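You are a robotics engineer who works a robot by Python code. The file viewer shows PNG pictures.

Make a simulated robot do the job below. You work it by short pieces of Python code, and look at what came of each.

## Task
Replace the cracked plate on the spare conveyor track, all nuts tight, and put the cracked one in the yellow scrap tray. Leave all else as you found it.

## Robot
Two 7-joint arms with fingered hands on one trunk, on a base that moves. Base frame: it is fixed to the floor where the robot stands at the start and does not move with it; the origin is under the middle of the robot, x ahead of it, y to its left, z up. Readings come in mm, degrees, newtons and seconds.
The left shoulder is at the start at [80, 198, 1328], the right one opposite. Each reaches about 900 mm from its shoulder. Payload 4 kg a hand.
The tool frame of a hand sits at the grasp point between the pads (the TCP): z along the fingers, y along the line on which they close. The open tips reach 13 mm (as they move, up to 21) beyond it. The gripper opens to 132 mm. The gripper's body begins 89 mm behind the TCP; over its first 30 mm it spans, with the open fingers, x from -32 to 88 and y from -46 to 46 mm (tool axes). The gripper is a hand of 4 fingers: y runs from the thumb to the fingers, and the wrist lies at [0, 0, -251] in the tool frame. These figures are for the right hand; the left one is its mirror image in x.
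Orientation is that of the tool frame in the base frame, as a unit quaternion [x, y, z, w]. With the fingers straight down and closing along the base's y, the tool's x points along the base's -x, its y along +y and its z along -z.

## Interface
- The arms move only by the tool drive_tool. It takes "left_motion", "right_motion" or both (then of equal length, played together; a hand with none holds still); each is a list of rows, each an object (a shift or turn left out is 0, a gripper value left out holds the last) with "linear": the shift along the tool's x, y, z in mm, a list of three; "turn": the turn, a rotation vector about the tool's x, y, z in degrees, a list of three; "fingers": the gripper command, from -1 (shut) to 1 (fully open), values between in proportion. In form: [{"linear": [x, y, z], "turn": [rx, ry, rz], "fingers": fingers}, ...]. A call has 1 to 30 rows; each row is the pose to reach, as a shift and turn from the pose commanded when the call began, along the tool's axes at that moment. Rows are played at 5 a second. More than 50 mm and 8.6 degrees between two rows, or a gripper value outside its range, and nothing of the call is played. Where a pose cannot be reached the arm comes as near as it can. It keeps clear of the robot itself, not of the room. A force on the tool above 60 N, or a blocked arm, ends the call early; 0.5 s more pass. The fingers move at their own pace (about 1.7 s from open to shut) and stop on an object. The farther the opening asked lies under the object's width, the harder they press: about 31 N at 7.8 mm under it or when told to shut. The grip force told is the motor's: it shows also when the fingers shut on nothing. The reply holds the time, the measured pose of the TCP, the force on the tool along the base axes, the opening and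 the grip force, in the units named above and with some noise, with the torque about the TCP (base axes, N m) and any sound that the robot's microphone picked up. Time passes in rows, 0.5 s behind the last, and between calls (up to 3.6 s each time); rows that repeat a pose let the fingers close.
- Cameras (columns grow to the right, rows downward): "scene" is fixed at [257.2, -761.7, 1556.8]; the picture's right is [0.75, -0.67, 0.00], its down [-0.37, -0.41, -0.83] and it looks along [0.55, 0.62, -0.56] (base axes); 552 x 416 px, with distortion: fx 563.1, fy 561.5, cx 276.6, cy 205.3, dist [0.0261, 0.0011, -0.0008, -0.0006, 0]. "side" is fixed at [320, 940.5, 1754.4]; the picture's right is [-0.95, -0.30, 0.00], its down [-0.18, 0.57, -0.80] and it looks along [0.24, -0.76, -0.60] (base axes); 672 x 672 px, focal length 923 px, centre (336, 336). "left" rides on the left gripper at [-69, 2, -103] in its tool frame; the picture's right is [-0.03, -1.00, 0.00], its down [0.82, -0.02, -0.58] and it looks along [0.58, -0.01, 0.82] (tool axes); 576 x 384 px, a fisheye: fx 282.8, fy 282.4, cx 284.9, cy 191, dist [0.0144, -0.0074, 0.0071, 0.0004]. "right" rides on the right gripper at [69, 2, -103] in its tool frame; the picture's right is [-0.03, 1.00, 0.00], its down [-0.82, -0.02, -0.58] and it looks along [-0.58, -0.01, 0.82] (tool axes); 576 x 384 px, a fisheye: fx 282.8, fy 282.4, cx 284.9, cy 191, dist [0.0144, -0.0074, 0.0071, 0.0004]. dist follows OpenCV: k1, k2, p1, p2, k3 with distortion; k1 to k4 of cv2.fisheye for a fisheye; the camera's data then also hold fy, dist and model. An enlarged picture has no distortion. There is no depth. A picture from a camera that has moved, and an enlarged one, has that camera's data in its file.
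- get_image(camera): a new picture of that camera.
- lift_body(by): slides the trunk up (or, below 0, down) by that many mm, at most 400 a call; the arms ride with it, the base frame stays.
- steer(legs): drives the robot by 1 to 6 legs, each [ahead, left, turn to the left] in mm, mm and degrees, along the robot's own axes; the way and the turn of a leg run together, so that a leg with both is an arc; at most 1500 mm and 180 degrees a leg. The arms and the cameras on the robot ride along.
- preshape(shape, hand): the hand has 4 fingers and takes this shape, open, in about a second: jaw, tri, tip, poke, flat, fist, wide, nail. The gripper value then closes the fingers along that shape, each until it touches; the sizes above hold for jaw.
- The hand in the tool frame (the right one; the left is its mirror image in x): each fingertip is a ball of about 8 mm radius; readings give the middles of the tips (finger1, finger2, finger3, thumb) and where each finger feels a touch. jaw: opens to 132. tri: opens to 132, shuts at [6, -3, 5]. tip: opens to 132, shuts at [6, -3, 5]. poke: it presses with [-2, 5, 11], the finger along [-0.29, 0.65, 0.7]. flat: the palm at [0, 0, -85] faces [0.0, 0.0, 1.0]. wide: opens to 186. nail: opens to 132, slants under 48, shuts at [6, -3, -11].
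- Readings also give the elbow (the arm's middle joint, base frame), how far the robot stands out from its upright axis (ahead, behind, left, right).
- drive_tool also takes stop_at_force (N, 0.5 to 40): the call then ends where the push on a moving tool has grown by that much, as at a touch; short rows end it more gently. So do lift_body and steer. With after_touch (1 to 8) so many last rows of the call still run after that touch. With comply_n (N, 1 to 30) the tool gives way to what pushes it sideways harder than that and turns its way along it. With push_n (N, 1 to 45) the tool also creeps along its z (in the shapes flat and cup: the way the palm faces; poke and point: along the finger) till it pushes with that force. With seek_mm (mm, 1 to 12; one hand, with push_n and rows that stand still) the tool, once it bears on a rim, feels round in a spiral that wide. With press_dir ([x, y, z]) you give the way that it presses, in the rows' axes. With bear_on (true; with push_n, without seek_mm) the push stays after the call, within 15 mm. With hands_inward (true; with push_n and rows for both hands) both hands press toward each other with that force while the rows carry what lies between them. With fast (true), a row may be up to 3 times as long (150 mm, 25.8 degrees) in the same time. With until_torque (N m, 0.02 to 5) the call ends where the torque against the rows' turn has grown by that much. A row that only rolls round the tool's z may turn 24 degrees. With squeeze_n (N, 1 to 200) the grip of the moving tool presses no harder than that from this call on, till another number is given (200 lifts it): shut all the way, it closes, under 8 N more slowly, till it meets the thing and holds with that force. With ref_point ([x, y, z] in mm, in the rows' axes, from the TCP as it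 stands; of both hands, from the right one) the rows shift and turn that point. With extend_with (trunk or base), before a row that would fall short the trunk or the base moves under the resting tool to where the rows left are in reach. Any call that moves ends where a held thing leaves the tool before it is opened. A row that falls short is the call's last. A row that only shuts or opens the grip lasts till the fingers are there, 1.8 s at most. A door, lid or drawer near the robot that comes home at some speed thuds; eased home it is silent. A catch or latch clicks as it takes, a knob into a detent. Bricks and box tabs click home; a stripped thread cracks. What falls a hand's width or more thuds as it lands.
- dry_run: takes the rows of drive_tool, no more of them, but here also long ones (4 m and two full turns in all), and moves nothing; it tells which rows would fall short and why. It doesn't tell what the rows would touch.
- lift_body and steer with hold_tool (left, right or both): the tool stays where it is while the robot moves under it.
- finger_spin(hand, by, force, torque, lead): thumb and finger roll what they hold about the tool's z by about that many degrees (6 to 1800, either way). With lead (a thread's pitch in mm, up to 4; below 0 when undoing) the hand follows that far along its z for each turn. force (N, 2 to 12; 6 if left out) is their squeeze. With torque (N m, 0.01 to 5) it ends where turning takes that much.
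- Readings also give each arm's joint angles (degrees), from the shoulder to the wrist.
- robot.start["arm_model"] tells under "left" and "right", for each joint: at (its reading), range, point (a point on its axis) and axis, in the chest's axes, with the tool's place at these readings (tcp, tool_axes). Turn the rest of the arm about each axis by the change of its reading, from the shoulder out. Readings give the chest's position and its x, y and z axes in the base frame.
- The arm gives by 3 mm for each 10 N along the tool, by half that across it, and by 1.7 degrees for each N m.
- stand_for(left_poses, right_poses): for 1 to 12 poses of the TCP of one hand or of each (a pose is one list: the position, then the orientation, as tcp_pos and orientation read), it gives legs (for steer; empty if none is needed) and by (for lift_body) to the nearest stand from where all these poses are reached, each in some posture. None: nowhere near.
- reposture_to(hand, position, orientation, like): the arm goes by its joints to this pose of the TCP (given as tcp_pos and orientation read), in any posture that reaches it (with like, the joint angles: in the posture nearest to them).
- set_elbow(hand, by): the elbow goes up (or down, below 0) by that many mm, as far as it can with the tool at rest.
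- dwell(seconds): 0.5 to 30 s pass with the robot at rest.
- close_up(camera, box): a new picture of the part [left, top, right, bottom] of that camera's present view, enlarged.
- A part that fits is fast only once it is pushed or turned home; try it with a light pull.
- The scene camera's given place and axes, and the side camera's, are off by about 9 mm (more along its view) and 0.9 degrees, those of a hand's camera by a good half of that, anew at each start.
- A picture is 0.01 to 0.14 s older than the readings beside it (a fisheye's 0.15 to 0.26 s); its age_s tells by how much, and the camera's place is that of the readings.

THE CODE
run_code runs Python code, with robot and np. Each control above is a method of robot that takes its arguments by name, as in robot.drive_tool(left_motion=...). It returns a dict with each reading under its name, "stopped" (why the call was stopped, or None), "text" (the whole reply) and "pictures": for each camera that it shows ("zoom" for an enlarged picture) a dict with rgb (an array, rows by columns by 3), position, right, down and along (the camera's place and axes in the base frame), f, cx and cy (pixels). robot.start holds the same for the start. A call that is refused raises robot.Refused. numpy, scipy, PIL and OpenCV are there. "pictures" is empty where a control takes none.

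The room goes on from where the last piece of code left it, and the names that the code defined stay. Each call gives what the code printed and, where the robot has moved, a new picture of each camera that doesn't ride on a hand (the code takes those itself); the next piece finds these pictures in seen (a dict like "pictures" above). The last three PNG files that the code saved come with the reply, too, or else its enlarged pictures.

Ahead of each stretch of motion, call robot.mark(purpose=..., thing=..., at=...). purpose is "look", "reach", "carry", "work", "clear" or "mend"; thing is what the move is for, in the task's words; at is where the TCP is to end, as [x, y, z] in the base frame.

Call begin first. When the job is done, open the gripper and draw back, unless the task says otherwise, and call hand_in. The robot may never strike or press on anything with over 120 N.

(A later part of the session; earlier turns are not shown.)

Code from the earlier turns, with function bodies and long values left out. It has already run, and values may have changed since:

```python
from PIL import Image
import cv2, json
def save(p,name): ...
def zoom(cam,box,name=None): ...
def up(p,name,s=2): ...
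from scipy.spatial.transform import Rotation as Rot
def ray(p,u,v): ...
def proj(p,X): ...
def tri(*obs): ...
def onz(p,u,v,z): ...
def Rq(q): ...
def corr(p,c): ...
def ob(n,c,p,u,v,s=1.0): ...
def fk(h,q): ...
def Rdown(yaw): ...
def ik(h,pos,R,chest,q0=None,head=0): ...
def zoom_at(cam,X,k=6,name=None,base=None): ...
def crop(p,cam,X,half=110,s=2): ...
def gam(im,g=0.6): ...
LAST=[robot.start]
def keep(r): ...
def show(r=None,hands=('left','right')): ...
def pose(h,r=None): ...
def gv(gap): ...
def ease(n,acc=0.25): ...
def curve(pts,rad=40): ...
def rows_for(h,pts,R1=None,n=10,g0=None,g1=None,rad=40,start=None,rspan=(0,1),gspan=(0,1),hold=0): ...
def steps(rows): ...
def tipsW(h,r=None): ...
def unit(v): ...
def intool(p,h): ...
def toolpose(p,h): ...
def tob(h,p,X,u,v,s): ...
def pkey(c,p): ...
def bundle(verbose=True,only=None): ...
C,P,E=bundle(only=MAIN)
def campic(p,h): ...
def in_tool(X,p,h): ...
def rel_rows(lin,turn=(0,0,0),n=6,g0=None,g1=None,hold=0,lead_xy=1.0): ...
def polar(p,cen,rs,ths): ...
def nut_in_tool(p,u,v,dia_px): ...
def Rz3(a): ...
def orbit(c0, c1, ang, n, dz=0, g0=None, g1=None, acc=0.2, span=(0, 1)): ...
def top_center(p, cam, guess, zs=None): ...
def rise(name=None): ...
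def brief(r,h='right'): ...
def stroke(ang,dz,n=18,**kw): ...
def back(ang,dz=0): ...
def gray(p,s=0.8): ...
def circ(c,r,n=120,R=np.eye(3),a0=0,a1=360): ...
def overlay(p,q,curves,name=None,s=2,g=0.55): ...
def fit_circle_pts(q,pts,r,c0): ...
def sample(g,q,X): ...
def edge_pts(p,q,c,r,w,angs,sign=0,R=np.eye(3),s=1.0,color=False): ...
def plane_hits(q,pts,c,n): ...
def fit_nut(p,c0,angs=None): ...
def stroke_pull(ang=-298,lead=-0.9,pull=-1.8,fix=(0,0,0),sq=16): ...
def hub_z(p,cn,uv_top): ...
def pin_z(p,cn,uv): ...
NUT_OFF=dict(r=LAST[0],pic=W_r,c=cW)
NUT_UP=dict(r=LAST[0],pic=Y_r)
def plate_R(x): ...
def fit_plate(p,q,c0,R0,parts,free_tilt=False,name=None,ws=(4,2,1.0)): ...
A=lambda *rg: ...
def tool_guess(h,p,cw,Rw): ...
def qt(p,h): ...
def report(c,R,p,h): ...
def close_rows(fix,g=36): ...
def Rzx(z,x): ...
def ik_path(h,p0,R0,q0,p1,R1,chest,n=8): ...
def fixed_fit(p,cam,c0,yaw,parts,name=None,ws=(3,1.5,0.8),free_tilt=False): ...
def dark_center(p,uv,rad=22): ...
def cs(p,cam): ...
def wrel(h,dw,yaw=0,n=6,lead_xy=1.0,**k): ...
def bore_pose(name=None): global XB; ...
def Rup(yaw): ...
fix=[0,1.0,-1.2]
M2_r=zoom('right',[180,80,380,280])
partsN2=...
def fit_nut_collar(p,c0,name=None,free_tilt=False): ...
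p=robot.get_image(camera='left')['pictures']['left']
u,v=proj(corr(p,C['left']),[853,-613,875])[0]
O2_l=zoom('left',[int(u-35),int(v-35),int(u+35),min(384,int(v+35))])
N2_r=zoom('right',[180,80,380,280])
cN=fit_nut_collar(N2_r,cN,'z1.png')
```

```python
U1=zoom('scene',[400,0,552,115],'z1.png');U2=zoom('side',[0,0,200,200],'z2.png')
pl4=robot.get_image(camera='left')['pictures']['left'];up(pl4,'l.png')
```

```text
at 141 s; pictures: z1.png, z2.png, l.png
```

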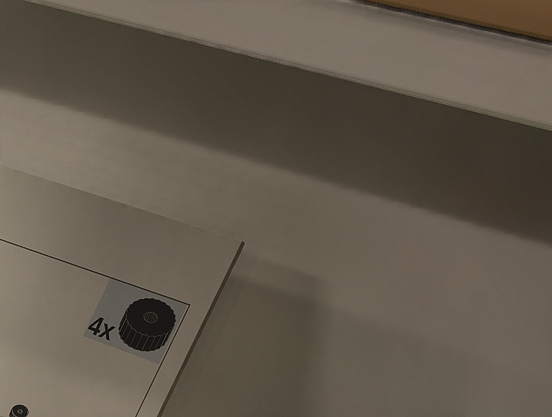

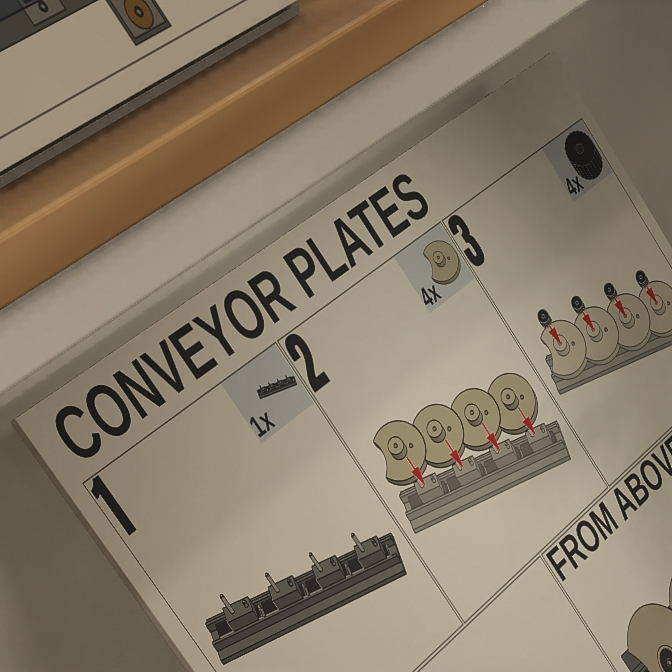

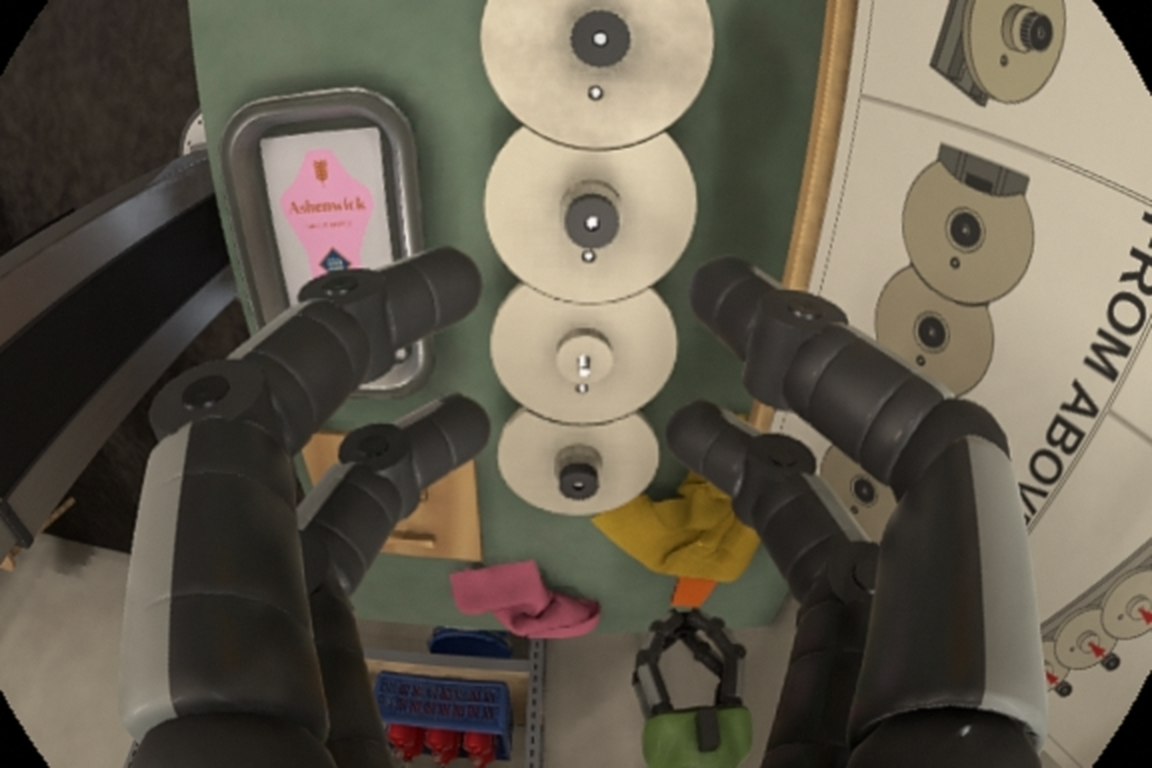

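```python
def line_from(p1,c1,pts1,p2,c2,pts2):
    o1,a=ray(cs(p1,c1),*pts1[0]);_,b=ray(cs(p1,c1),*pts1[1]);n=np.cross(a,b)
    out=[]
    for uv in pts2:
        o,d=ray(cs(p2,c2),*uv);out.append(o+d*((o1-o)@n)/(d@n))
    return out
print('ledge',line_from(U1,'scene',[(360,0),(552,42)],U2,'side',[(0,308),(485,3)]))
print('rail',line_from(U1,'scene',[(30,0),(552,128)],U2,'side',[(0,395),(590,0)]))
H=np.array([690,-600,1240.])
def rows_from_poses(h,poses,g=None,start=None):
    p0,R0=start or pose(h);rows=[];prev=np.zeros(3)
    for i,(p,R) in enumerate(poses):
        rv=Rot.from_matrix(R0.T@R).as_rotvec(degrees=True);a=np.linalg.norm(rv)
        if a>1e-6:
            alt=rv*(a-360)/a
            if np.linalg.norm(alt-prev)<np.linalg.norm(rv-prev): rv=alt
        prev=rv
        row={'linear':[round(float(x),2) for x in R0.T@(p-p0)],'turn':[round(float(x),2) for x in rv]}
        if g is not None: row['fingers']=round(float(g[i]),3)
        rows.append(row)
    return rows
pR,RR0=pose('right');W0=pR-RR0[:,2]*251;W1=H-[0,0,251]
Rend=Rup(90);rv=Rot.from_matrix(Rend@RR0.T).as_rotvec();print(np.degrees(rv))
if rv[0]>0: rv=rv*(np.linalg.norm(rv)-2*np.pi)/np.linalg.norm(rv)
posesR=[]
for s in ease(30,0.15):
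    W=(1-s)**2*W0+2*s*(1-s)*np.array([690,-470,1110.])+s*s*W1
    R=Rot.from_rotvec(rv*s).as_matrix()@RR0;posesR.append((W+R[:,2]*251,R))
rr=rows_from_poses('right',posesR)
pL,RL0=pose('left');SH_L=np.array([252,-210.]);Hl=H+[0,0,60]
def polar_path(p0,p1,c,s,sz=None):
    a0,a1=np.arctan2(*(p0[:2]-c)[::-1]),np.arctan2(*(p1[:2]-c)[::-1]);r0,r1=np.linalg.norm(p0[:2]-c),np.linalg.norm(p1[:2]-c)
    sz=s if sz is None else sz;a=a0+(a1-a0)*s;r_=r0+(r1-r0)*(1-(1-sz)**1.6)
    return np.array([c[0]+r_*np.cos(a),c[1]+r_*np.sin(a),p0[2]+(p1[2]-p0[2])*sz])
posesL=[(polar_path(pL,Hl,SH_L,s**1.5,s),Rdown(88.5+(180-88.5)*s)) for s in ease(30,0.2)]
rl=rows_from_poses('left',posesL,g=[gv(40)+(gv(26)-gv(40))*s for s in ease(30)])
print(steps(rr),steps(rl))
ch=np.array(LAST[0]['chest position']);q=np.array(LAST[0]['right_joint angles']);q2=np.array(LAST[0]['left_joint angles'])
for i in range(0,30,3):
    q,e,el,_=ik('right',*posesR[i+2],ch,q);q2,e2,el2,_=ik('left',*posesL[i+2],ch,q2);print(posesR[i+2][0].round(),q.round(),e,el.round(),'|',posesL[i+2][0].round(),q2.round(),e2)
print(robot.dry_run(left_motion=rl,right_motion=rr)['text'])
rl2=rl[1:]+rows_from_poses('left',[(H+[0,0,13],Rdown(180))],g=[gv(16)]);rr2=rr[1:]+[rr[-1]]
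print(robot.dry_run(left_motion=rl2,right_motion=rr2)['text'])
```

```text
ledge [array([ 838.87,  275.63, 1429.56]), array([ 828.15,   15.77, 1431.73])]
rail [array([ 844.62,  276.42, 1405.01]), array([ 831.61,  -65.69, 1408.29])]
[-180.      0.      0.25]
(np.float64(22.6), np.float64(6.9)) (np.float64(25.0), np.float64(3.7))
[ 836. -637.  968.] [ -0.  40.  27.  30. 130. 121. -43.] 0.0 [ 530. -602. 1210.] | [ 751. -201. 1156.] [  1.  22.  85.  10. 107. 162. -71.] 0.0
[ 804. -693.  969.] [ -3.  28.  36.  34. 109. 123. -44.] 0.0 [ 498. -591. 1182.] | [ 766. -217. 1171.] [ -1.  29.  80.   9. 106. 164. -62.] 0.0
[ 775. -744.  998.] [ -5.  19.  42.  36.  88. 123. -44.] 0.0 [ 470. -583. 1161.] | [ 780. -250. 1189.] [ -5.  37.  75.   7. 106. 164. -48.] 0.0
[ 750. -778. 1048.] [ -7.  12.  46.  38.  68. 122. -44.] 0.0 [ 446. -580. 1145.] | [ 789. -292. 1207.] [ -9.  44.  69.   5. 106. 164. -32.] 0.0
[ 730. -789. 1109.] [ -8.   7.  47.  39.  48. 121. -44.] 0.0 [ 427. -579. 1132.] | [ 792. -343. 1225.] [-14.  51.  62.   4. 106. 164. -16.] 0.0
[ 714. -775. 1170.] [ -8.   4.  46.  40.  28. 121. -44.] 0.0 [ 412. -581. 1120.] | [ 786. -401. 1243.] [-20.  58.  56.   4. 106. 164.   1.] 0.0
[ 702. -738. 1220.] [ -7.   2.  43.  41.   8. 120. -43.] 0.0 [ 402. -585. 1109.] | [ 769. -463. 1261.] [-26.  65.  49.   4. 106. 164.  18.] 0.0
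[ 694. -684. 1248.] [ -5.   2.  39.  42. -14. 122. -43.] 0.0 [ 396. -591. 1098.] | [ 740. -528. 1279.] [-33.  72.  42.   4. 106. 164.  36.] 0.0
[ 690. -625. 1249.] [ -2.   5.  32.  43. -35. 125. -44.] 0.0 [ 397. -598. 1090.] | [ 705. -581. 1294.] [-39.  77.  37.   3. 106. 164.  52.] 0.0
[ 690. -600. 1240.] [ -0.   7.  29.  43. -45. 127. -46.] 0.0 [ 399. -602. 1086.] | [ 690. -600. 1300.] [-42.  79.  36.   3. 106. 164.  58.] 0.0
every row is in reach
left fingertips at the last pose, as now bent (base frame): [[671.0, -627.0, 1297.0], [707.0, -628.0, 1297.0], [707.0, -571.0, 1297.0], [671.0, -570.0, 1296.0]]
right fingertips at the last pose, as now bent (base frame): [[680.0, -582.0, 1243.0], [680.0, -618.0, 1243.0], [700.0, -618.0, 1243.0], [698.0, -581.0, 1244.0]]
every row is in reach
left fingertips at the last pose, as now bent (base frame): [[671.0, -627.0, 1250.0], [707.0, -628.0, 1250.0], [707.0, -571.0, 1250.0], [671.0, -570.0, 1249.0]]
right fingertips at the last pose, as now bent (base frame): [[680.0, -582.0, 1243.0], [680.0, -618.0, 1243.0], [700.0, -618.0, 1243.0], [698.0, -581.0, 1244.0]]
at 141 s; pictures: scene, side
```

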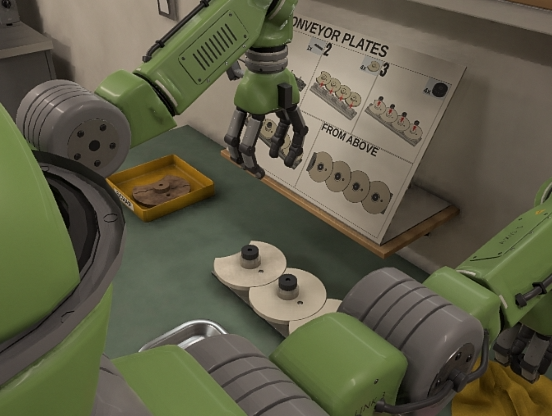

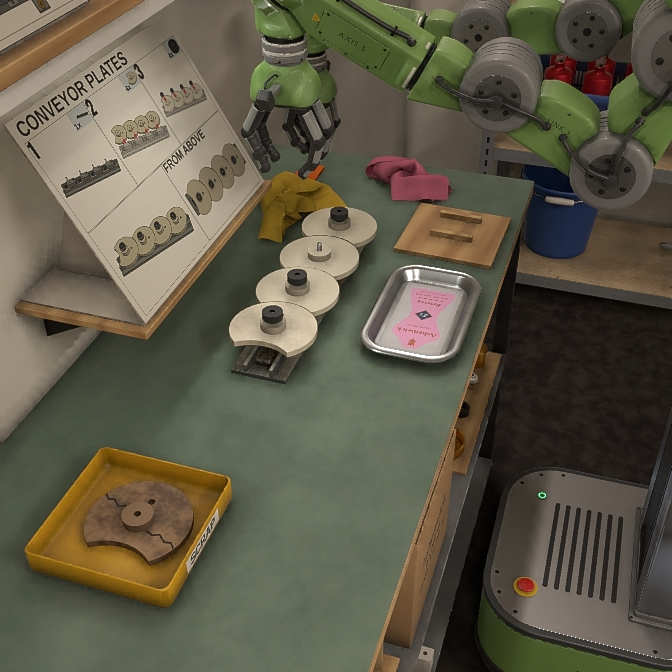

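```python
rl=rows_for('left',[[736,-375,1160]],Rdown(150),n=30,g0=gv(40),g1=gv(32))
d=robot.dry_run(left_motion=rl,right_motion=rr)['text'];print(d)
if 'short' not in d:
    robot.mark(purpose='mend',thing='dropped nut',at=[690,-600,1240])
    r=keep(robot.drive_tool(left_motion=rl,right_motion=rr));show()
    N2_r=zoom('right',[180,80,380,280])
    cN=fit_nut_collar(N2_r,cN,'z1.png')
    up(robot.get_image(camera='right')['pictures']['right'],'r.png');up(robot.get_image(camera='left')['pictures']['left'],'l.png')
```

```text
every row is in reach
left fingertips at the last pose, as now bent (base frame): [[706.0, -390.0, 1157.0], [737.0, -409.0, 1157.0], [765.0, -359.0, 1157.0], [735.0, -340.0, 1156.0]]
right fingertips at the last pose, as now bent (base frame): [[680.0, -582.0, 1243.0], [680.0, -618.0, 1243.0], [700.0, -618.0, 1243.0], [698.0, -581.0, 1244.0]]
t 147.9 stopped None base [169.8, -408.8, -0.5] chest [173.5, -407.7, 1368.2]
  left [733.7, -374.1, 1163.5] rpy [  0.14  -0.08 149.62] F [-0.2, 0.3, -0.5] T [-0.01, 0.01, 0.01] gap 31.8 grip 0.0
    q [-18.3, 25.6, 82.0, 10.7, 104.7, 165.2, 3.0] elbow [462.3, -281.6, 1303.3] tips [[-18.1, 23.8, 4.3], [17.7, 24.3, 5.3], [17.5, -23.2, 4.8], [-17.6, -23.9, 5.6]]
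  right [687.1, -601.1, 1238.7] rpy [-179.59   -0.08  -90.16] F [0.2, -0.7, -0.1] T [-0.01, -0.02, 0.03] gap 4.1 grip 7.4
    q [-1.2, 7.2, 28.4, 42.5, -46.1, 128.4, -46.8] elbow [396.1, -603.2, 1086.1] tips [[17.8, 7.9, 3.1], [-18.6, 8.9, 3.6], [-17.7, -9.5, 4.7], [20.0, -6.8, 5.0]]
  extra {'right_touch': [[15.0, 5.3, 3.8], [-13.7, 5.9, 4.1], [-14.9, -5.6, 4.2], [14.5, -5.3, 3.3]], "left joints allow a turn about the tool's z of": [180.0, -160.0], "right joints allow a turn about the tool's z of": [240.0, -130.0]}
[-2.12 -0.71  2.39] [-0. -0. -1.] {'knurl': (-0.1, 0.35), 'collar': (0.03, 0.09), 'bore': (0.19, 0.09)}
at 148 s; pictures: scene, side, z1.png, r.png, l.png
```

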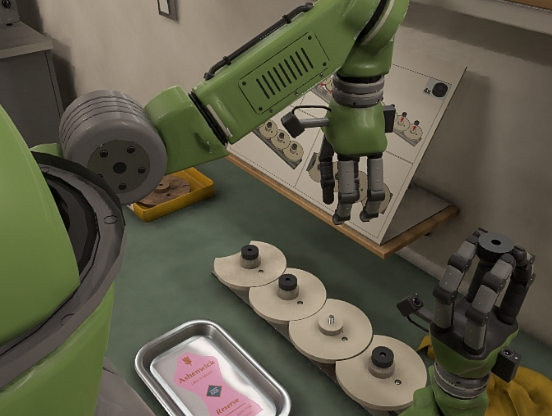

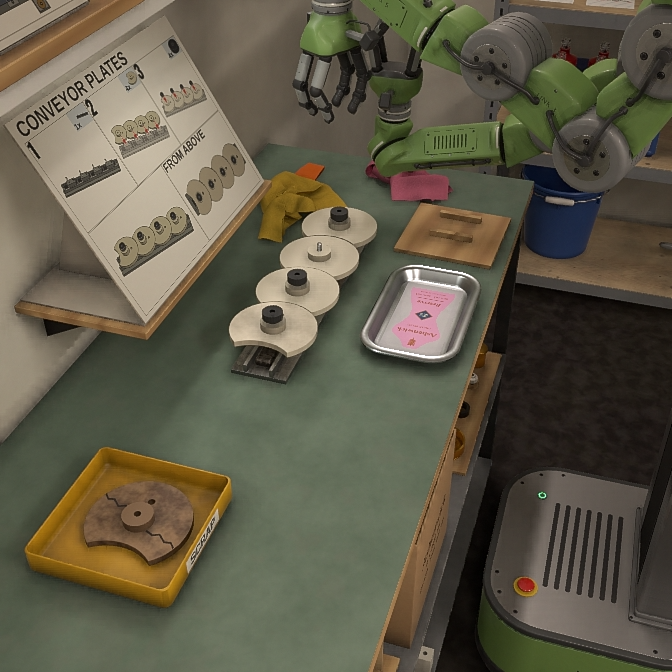

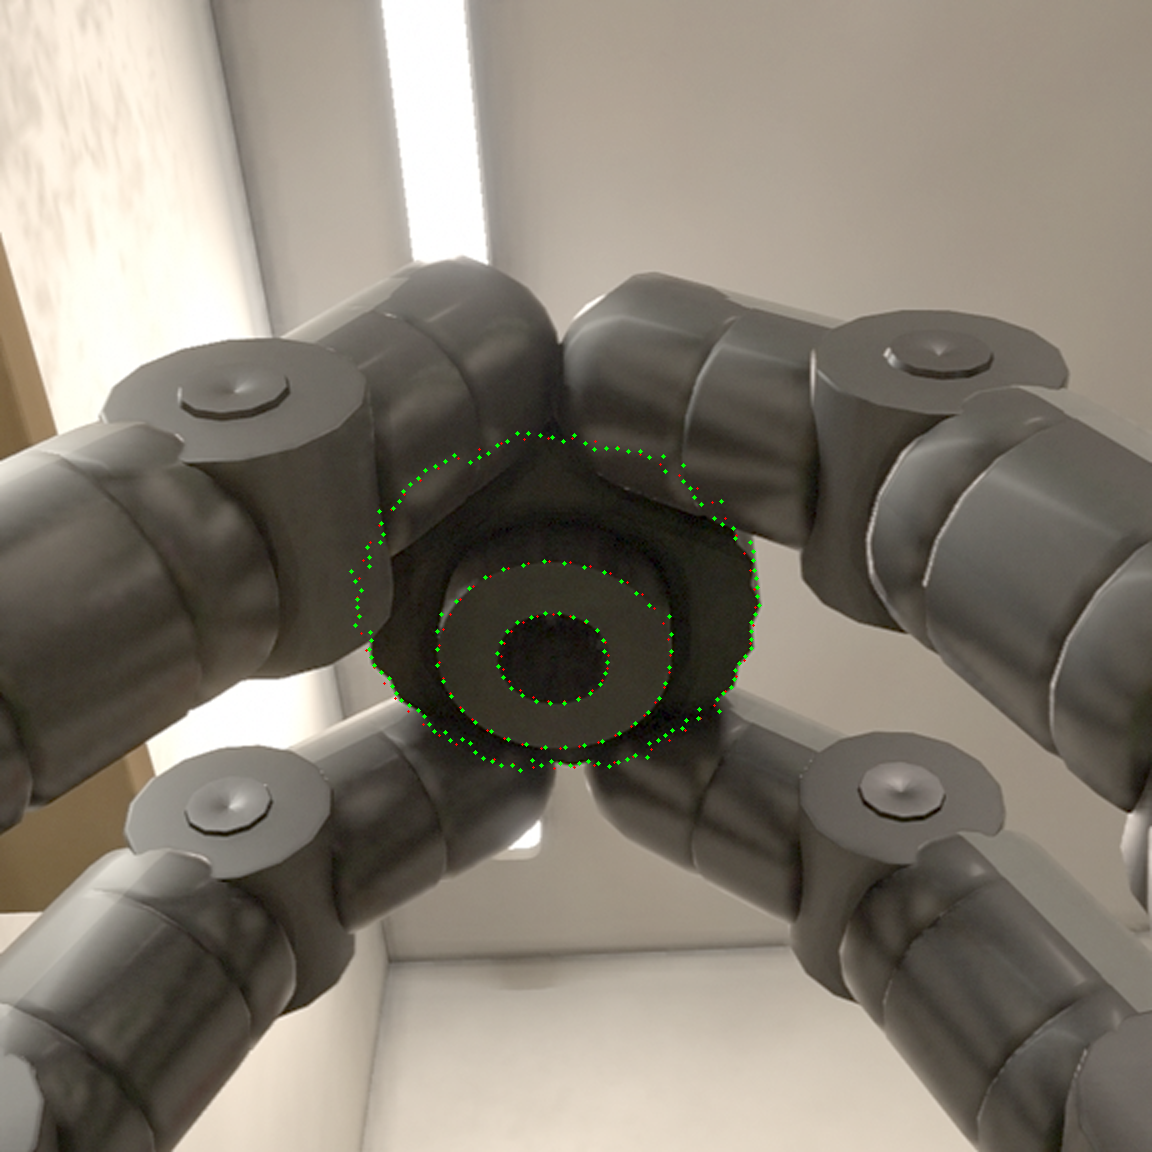

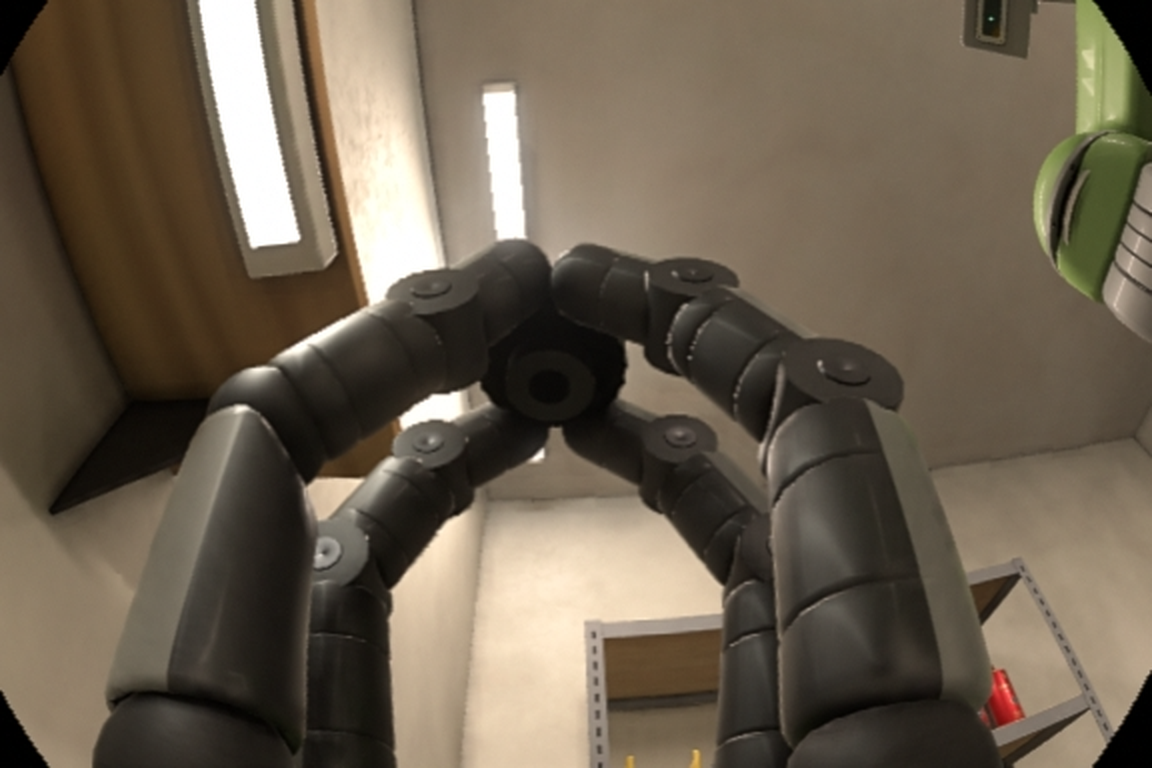

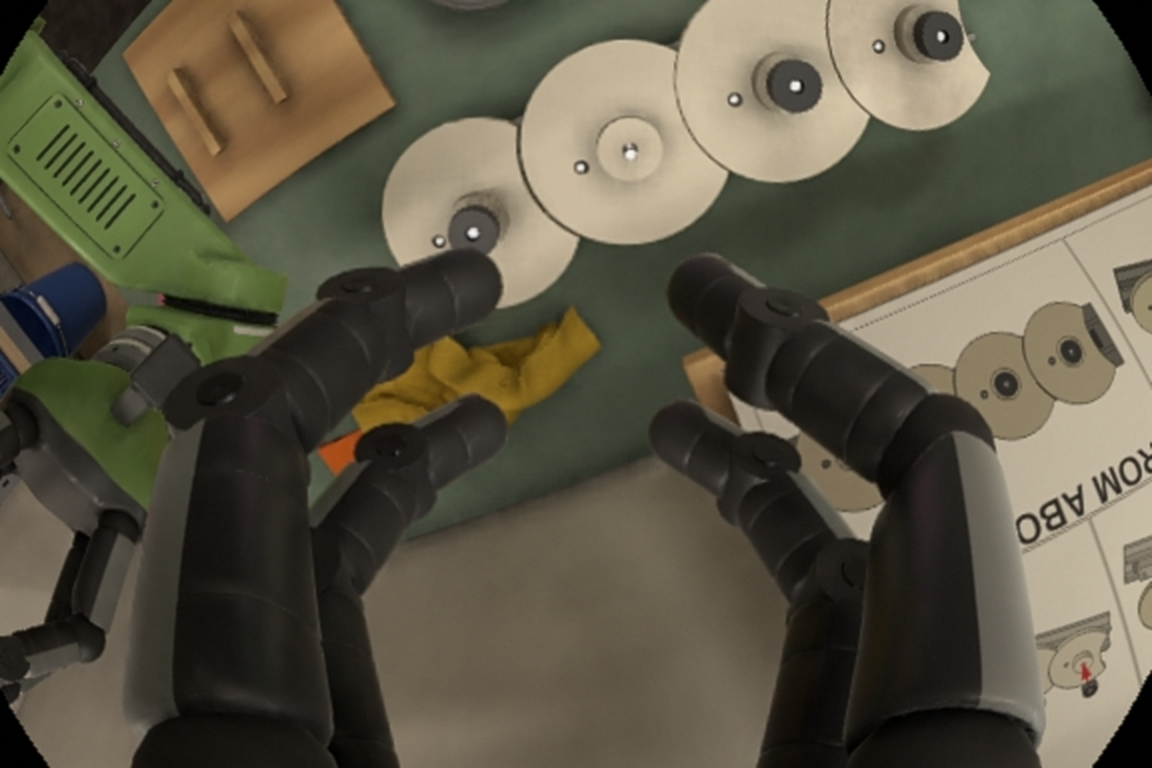

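```python
pr5=robot.get_image(camera='right')['pictures']['right'];q=corr(pr5,C['right'])
print([onz(q,u/2,v/2,1430) for u,v in ((305,30),(335,190),(355,300))])
HS=zoom('scene',[450,205,542,274],'z2.png')
tR,RRt=toolpose(N2_r,'right');NT=tR+RRt@(cN+[0,0,12]);print('nut top',NT,pose('right')[0])
rl=rows_for('left',[[737,-450,1200],[735,-525,1262],[NT[0],NT[1],1286]],Rdown(180),n=14,g0=gv(32),g1=gv(24),rad=50,hold=2)
d=robot.dry_run(left_motion=rl)['text'];print(d,steps(rl))
```

```text
[array([ 813.45, -517.27, 1430.  ]), array([ 809.58, -606.62, 1430.  ]), array([ 810.84, -674.76, 1430.  ])]
nut top [ 688.19 -601.79 1252.1 ] [ 687.1 -601.1 1238.7]
every row is in reach
left fingertips at the last pose, as now bent (base frame): [[673.0, -627.0, 1279.0], [709.0, -626.0, 1279.0], [709.0, -578.0, 1279.0], [673.0, -579.0, 1278.0]] (np.float64(24.6), np.float64(2.8))
at 148 s; pictures: scene, side, z2.png
```

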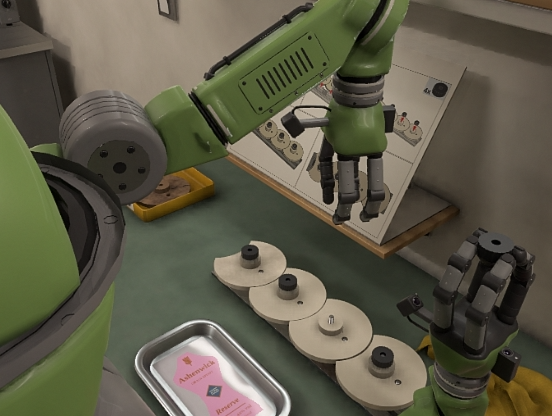

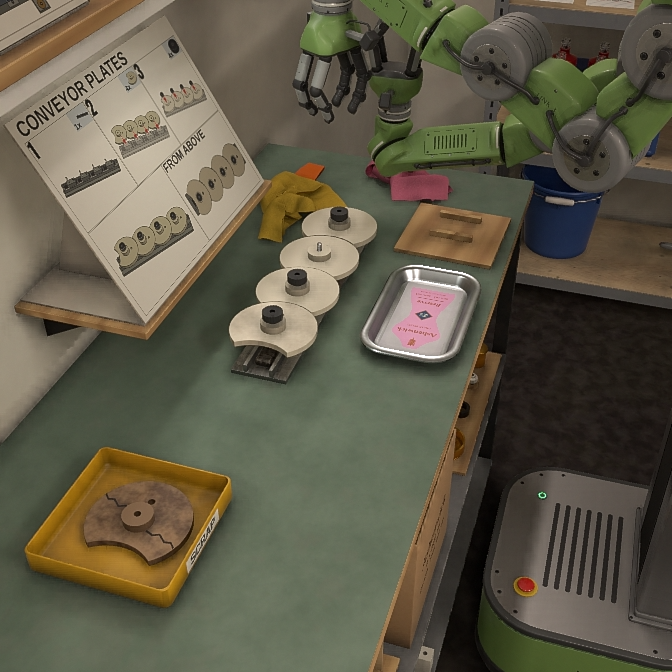

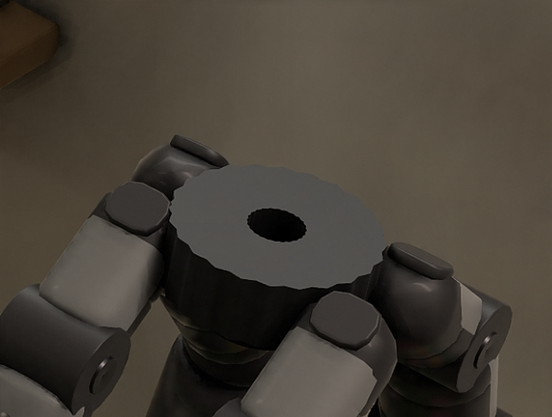

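```python
qs=cs(HS,'scene');Xn=onz(qs,277,225,NT[2]);print('nut top by scene',Xn)
def on_tool_plane(uv,x):
    o,d=ray(qs,*uv);o=o+(NT-Xn);ot=RRt.T@(o-tR);dt=RRt.T@d;return ot+dt*(x-ot[0])/dt[0]
for nm,x,uvs in (('f2',-18,[(360,297),(330,343)]),('f1',18,[(152,187),(120,226)]),('f3',-18,[(402,250),(438,270)]),('thumb',19.5,[(185,146),(213,152)])):
    print(nm,[on_tool_plane(uv,x) for uv in uvs])
im=cv2.resize(gam(HS['rgb'],0.55),None,fx=2.5,fy=2.5,interpolation=cv2.INTER_CUBIC)
def dot(Xt,col,r=4):
    u,v=proj(qs,tR+RRt@np.array(Xt,float)-(NT-Xn))[0];cv2.circle(im,(int(u*2.5),int(v*2.5)),r,col,1 if r>5 else -1)
for t in LAST[0]['right_fingertips']: dot(t,(255,0,0));dot(t,(255,0,0),75)
for sx in (-1,1):
    for sy in (-1,1): dot([cN[0]+10.5*sx,cN[1]+18*sy,11],(0,255,0));dot([cN[0]+10.5*sx,cN[1]+18*sy,11],(0,255,0),75)
Image.fromarray(im).save('z1.png')
```

```text
nut top by scene [ 688.18 -600.71 1252.1 ]
f2 [array([-18.  ,  -0.  ,   9.83]), array([-18.  ,   6.31,   4.  ])]
f1 [array([18.  ,  2.11, 11.87]), array([18.  ,  9.91,  7.86])]
f3 [array([-18.  , -10.93,  13.52]), array([-18.  , -28.18,   0.65])]
thumb [array([19.5 , -9.22, 13.84]), array([ 19.5 , -20.03,   7.44])]
at 148 s; pictures: z1.png
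```

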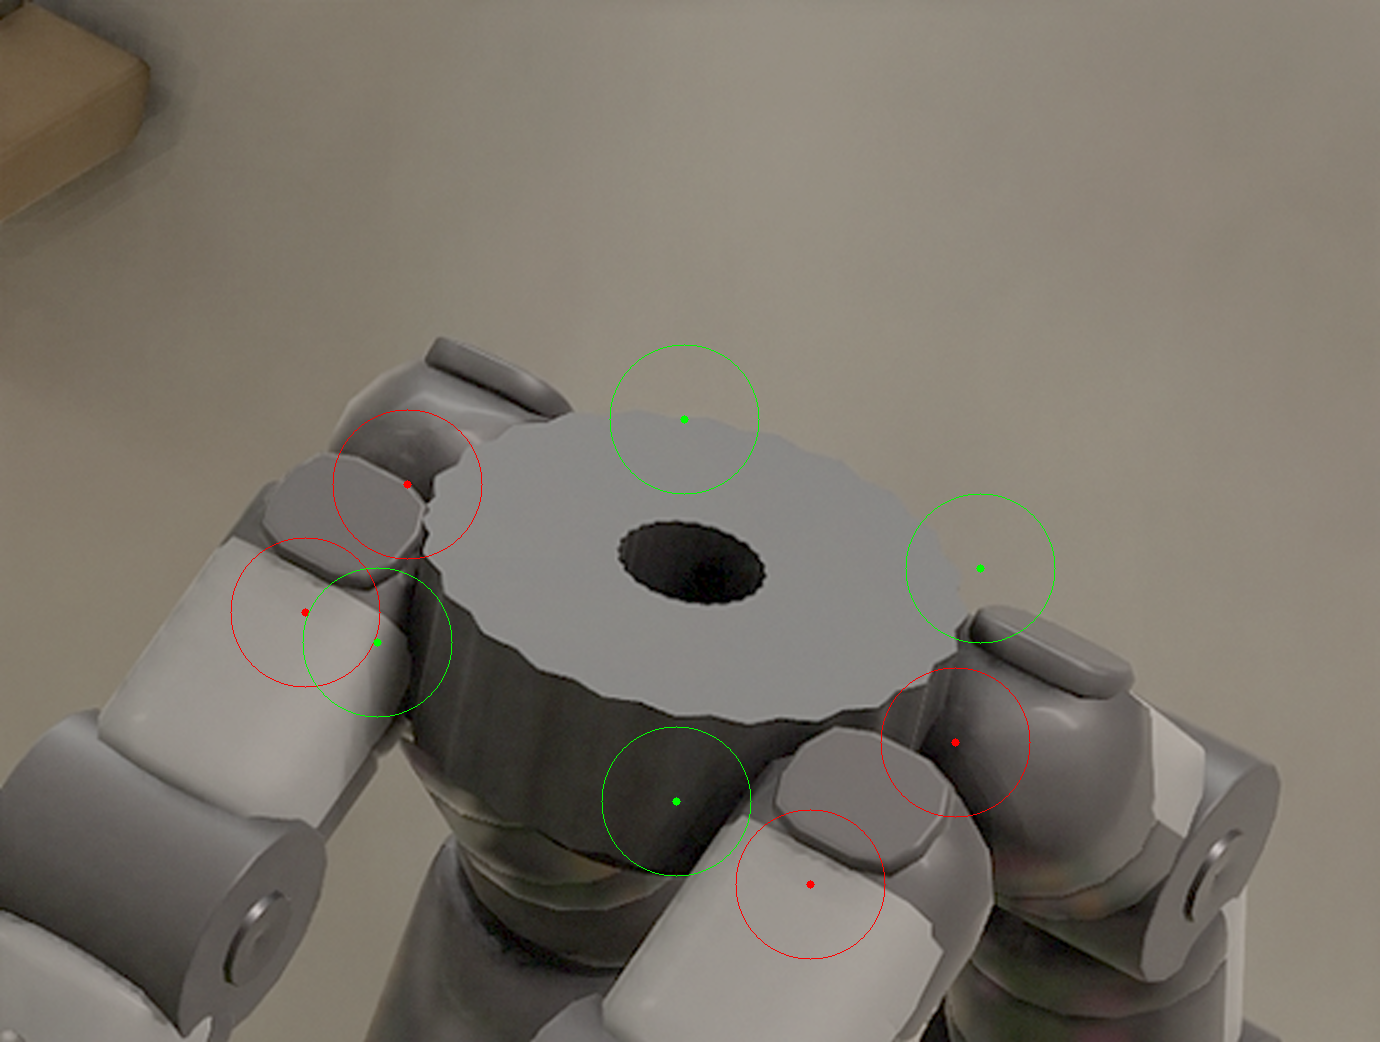

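```python
def remap_to(p,ref):
    H_,W_=ref['rgb'].shape[:2];s=p['f']/ref['f']
    M=np.array([[s,0,p['cx']-s*ref['cx']],[0,s,p['cy']-s*ref['cy']]])
    return cv2.warpAffine(np.asarray(p['rgb']).astype(np.uint8),M,(W_,H_),flags=cv2.INTER_CUBIC|cv2.WARP_INVERSE_MAP)
a=gam(NUT_OFF['pic']['rgb'],0.5);b=gam(remap_to(NUT_UP['pic'],NUT_OFF['pic']),0.5)
ea=cv2.Canny(cv2.GaussianBlur(a,(0,0),1),15,40)
b2=cv2.resize(b,None,fx=2,fy=2,interpolation=cv2.INTER_CUBIC);ys,xs=np.nonzero(ea);b2[ys*2,xs*2]=(255,0,0)
Image.fromarray(b2).save('z1.png')
```

```text
at 148 s; pictures: z1.png
```

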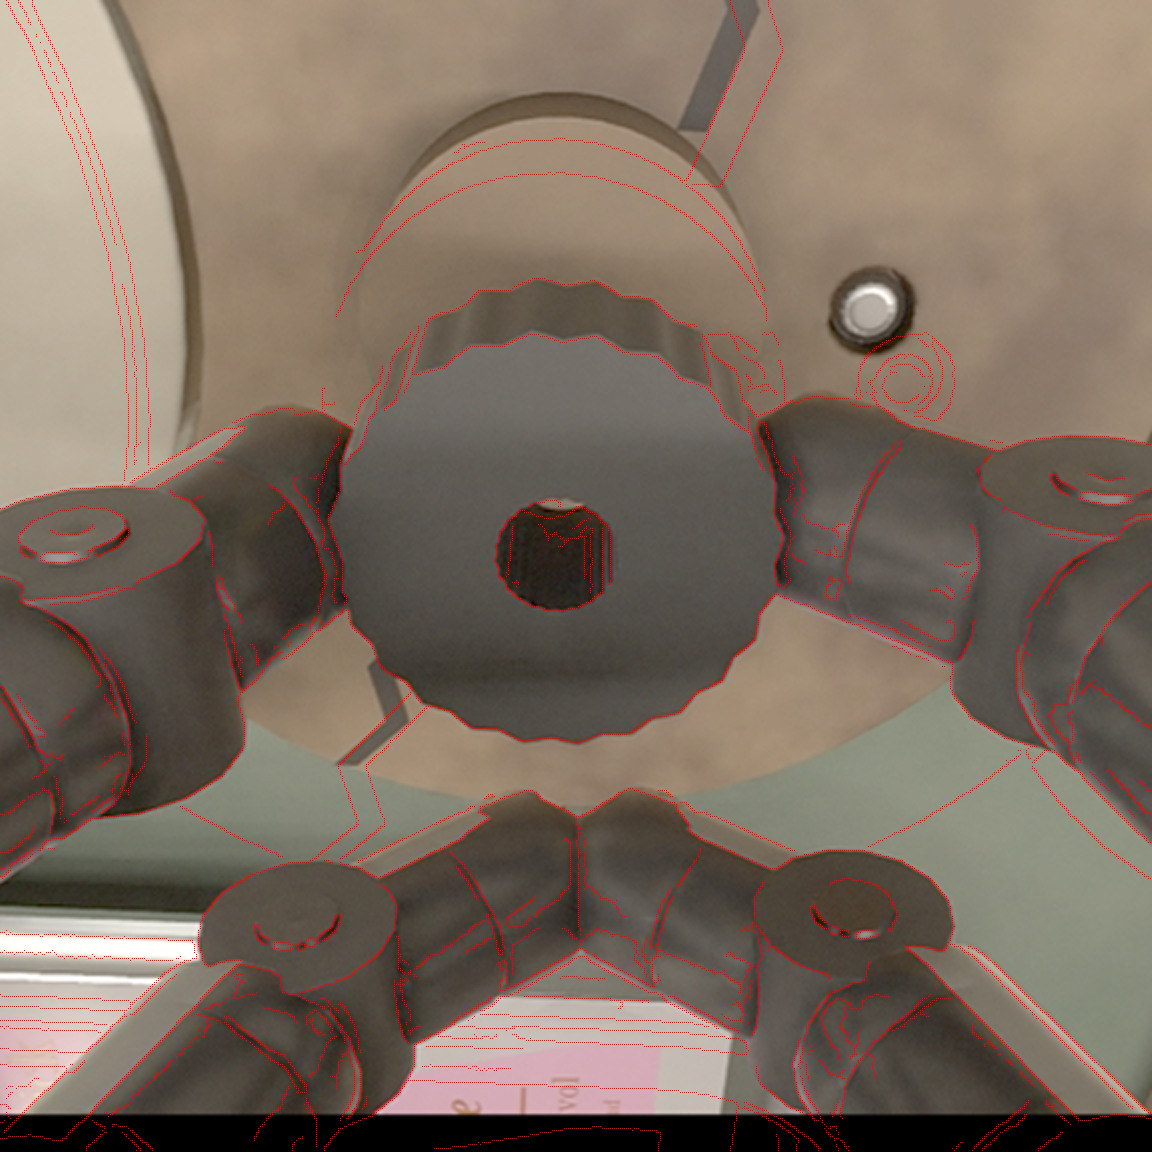

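```python
robot.mark(purpose='mend',thing='dropped nut',at=[688,-601,1256])
rl=rows_for('left',[[737,-450,1200],[735,-525,1262],[688.2,-600.5,1284]],Rdown(180),n=14,g0=gv(32),g1=gv(22),rad=50,hold=2)
r=keep(robot.drive_tool(left_motion=rl));show()
P_l=zoom('left',[185,60,385,260]);P_r=zoom('right',[180,80,380,280]);P_sc=zoom('scene',[440,180,552,264],'z3.png')
cN=fit_nut_collar(P_r,cN,'z2.png')
partsT=[('knurl',[0,0,0],16.1,A((0,357,3))),('bore',[0,0,0],4.3,A((0,345,15)))]
c0,R0=tool_guess('left',P_l,[688.2,-600.7,1252],np.eye(3))
cT,RT,info=fit_plate(P_l,qt(P_l,'left'),c0,R0,partsT,name='z1.png',ws=(4,2,0.8));print(c0,info);report(cT,RT,P_l,'left')
```

```text
t 152.0 stopped None base [169.8, -408.8, -0.5] chest [172.8, -407.8, 1368.0]
  left [691.3, -601.5, 1281.6] rpy [  -0.23    0.12 -179.54] F [0.4, 0.2, -0.2] T [-0.02, 0.02, 0.0] gap 20.2 grip 0.0
    q [-41.3, 73.2, 41.0, 4.3, 104.3, 165.2, 56.6] elbow [472.5, -410.5, 1419.7] tips [[-17.5, 19.1, 4.9], [18.4, 18.6, 5.1], [18.0, -18.6, 5.0], [-18.6, -19.6, 6.8]]
  right [688.7, -601.0, 1237.5] rpy [-179.51    0.    -90.16] F [0.0, -0.8, -0.5] T [0.04, -0.01, 0.0] gap 4.1 grip 7.1
    q [-1.2, 7.2, 28.4, 42.5, -46.1, 128.4, -46.8] elbow [396.1, -603.2, 1086.1] tips [[17.8, 7.9, 3.1], [-18.6, 8.9, 3.6], [-17.7, -9.5, 4.7], [20.0, -6.8, 5.0]]
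  extra {'left_mean force': [-0.13, -0.1, 0.3], 'right_mean force': [-0.26, 0.19, -0.09], 'right_touch': [[14.5, 4.6, 4.0], [-14.0, 5.8, 5.0], [-14.8, -5.9, 4.0], [15.2, -4.8, 4.1]], "left joints allow a turn about the tool's z of": [230.0, -110.0]}
[-2.32 -0.69  2.61] [-0. -0. -1.] {'knurl': (-0.09, 0.3), 'collar': (0.07, 0.09), 'bore': (0.17, 0.1)}
[-3.7  -1.17 30.17] {'knurl': (-0.02, 0.21), 'bore': (0.04, 0.05)}
 in tool [-3.5 -1.  32. ]  world [ 688.4  -600.86 1250.17] rpy [-0.   -0.   31.03]
at 152 s; pictures: scene, side, z3.png, z2.png, z1.png
```

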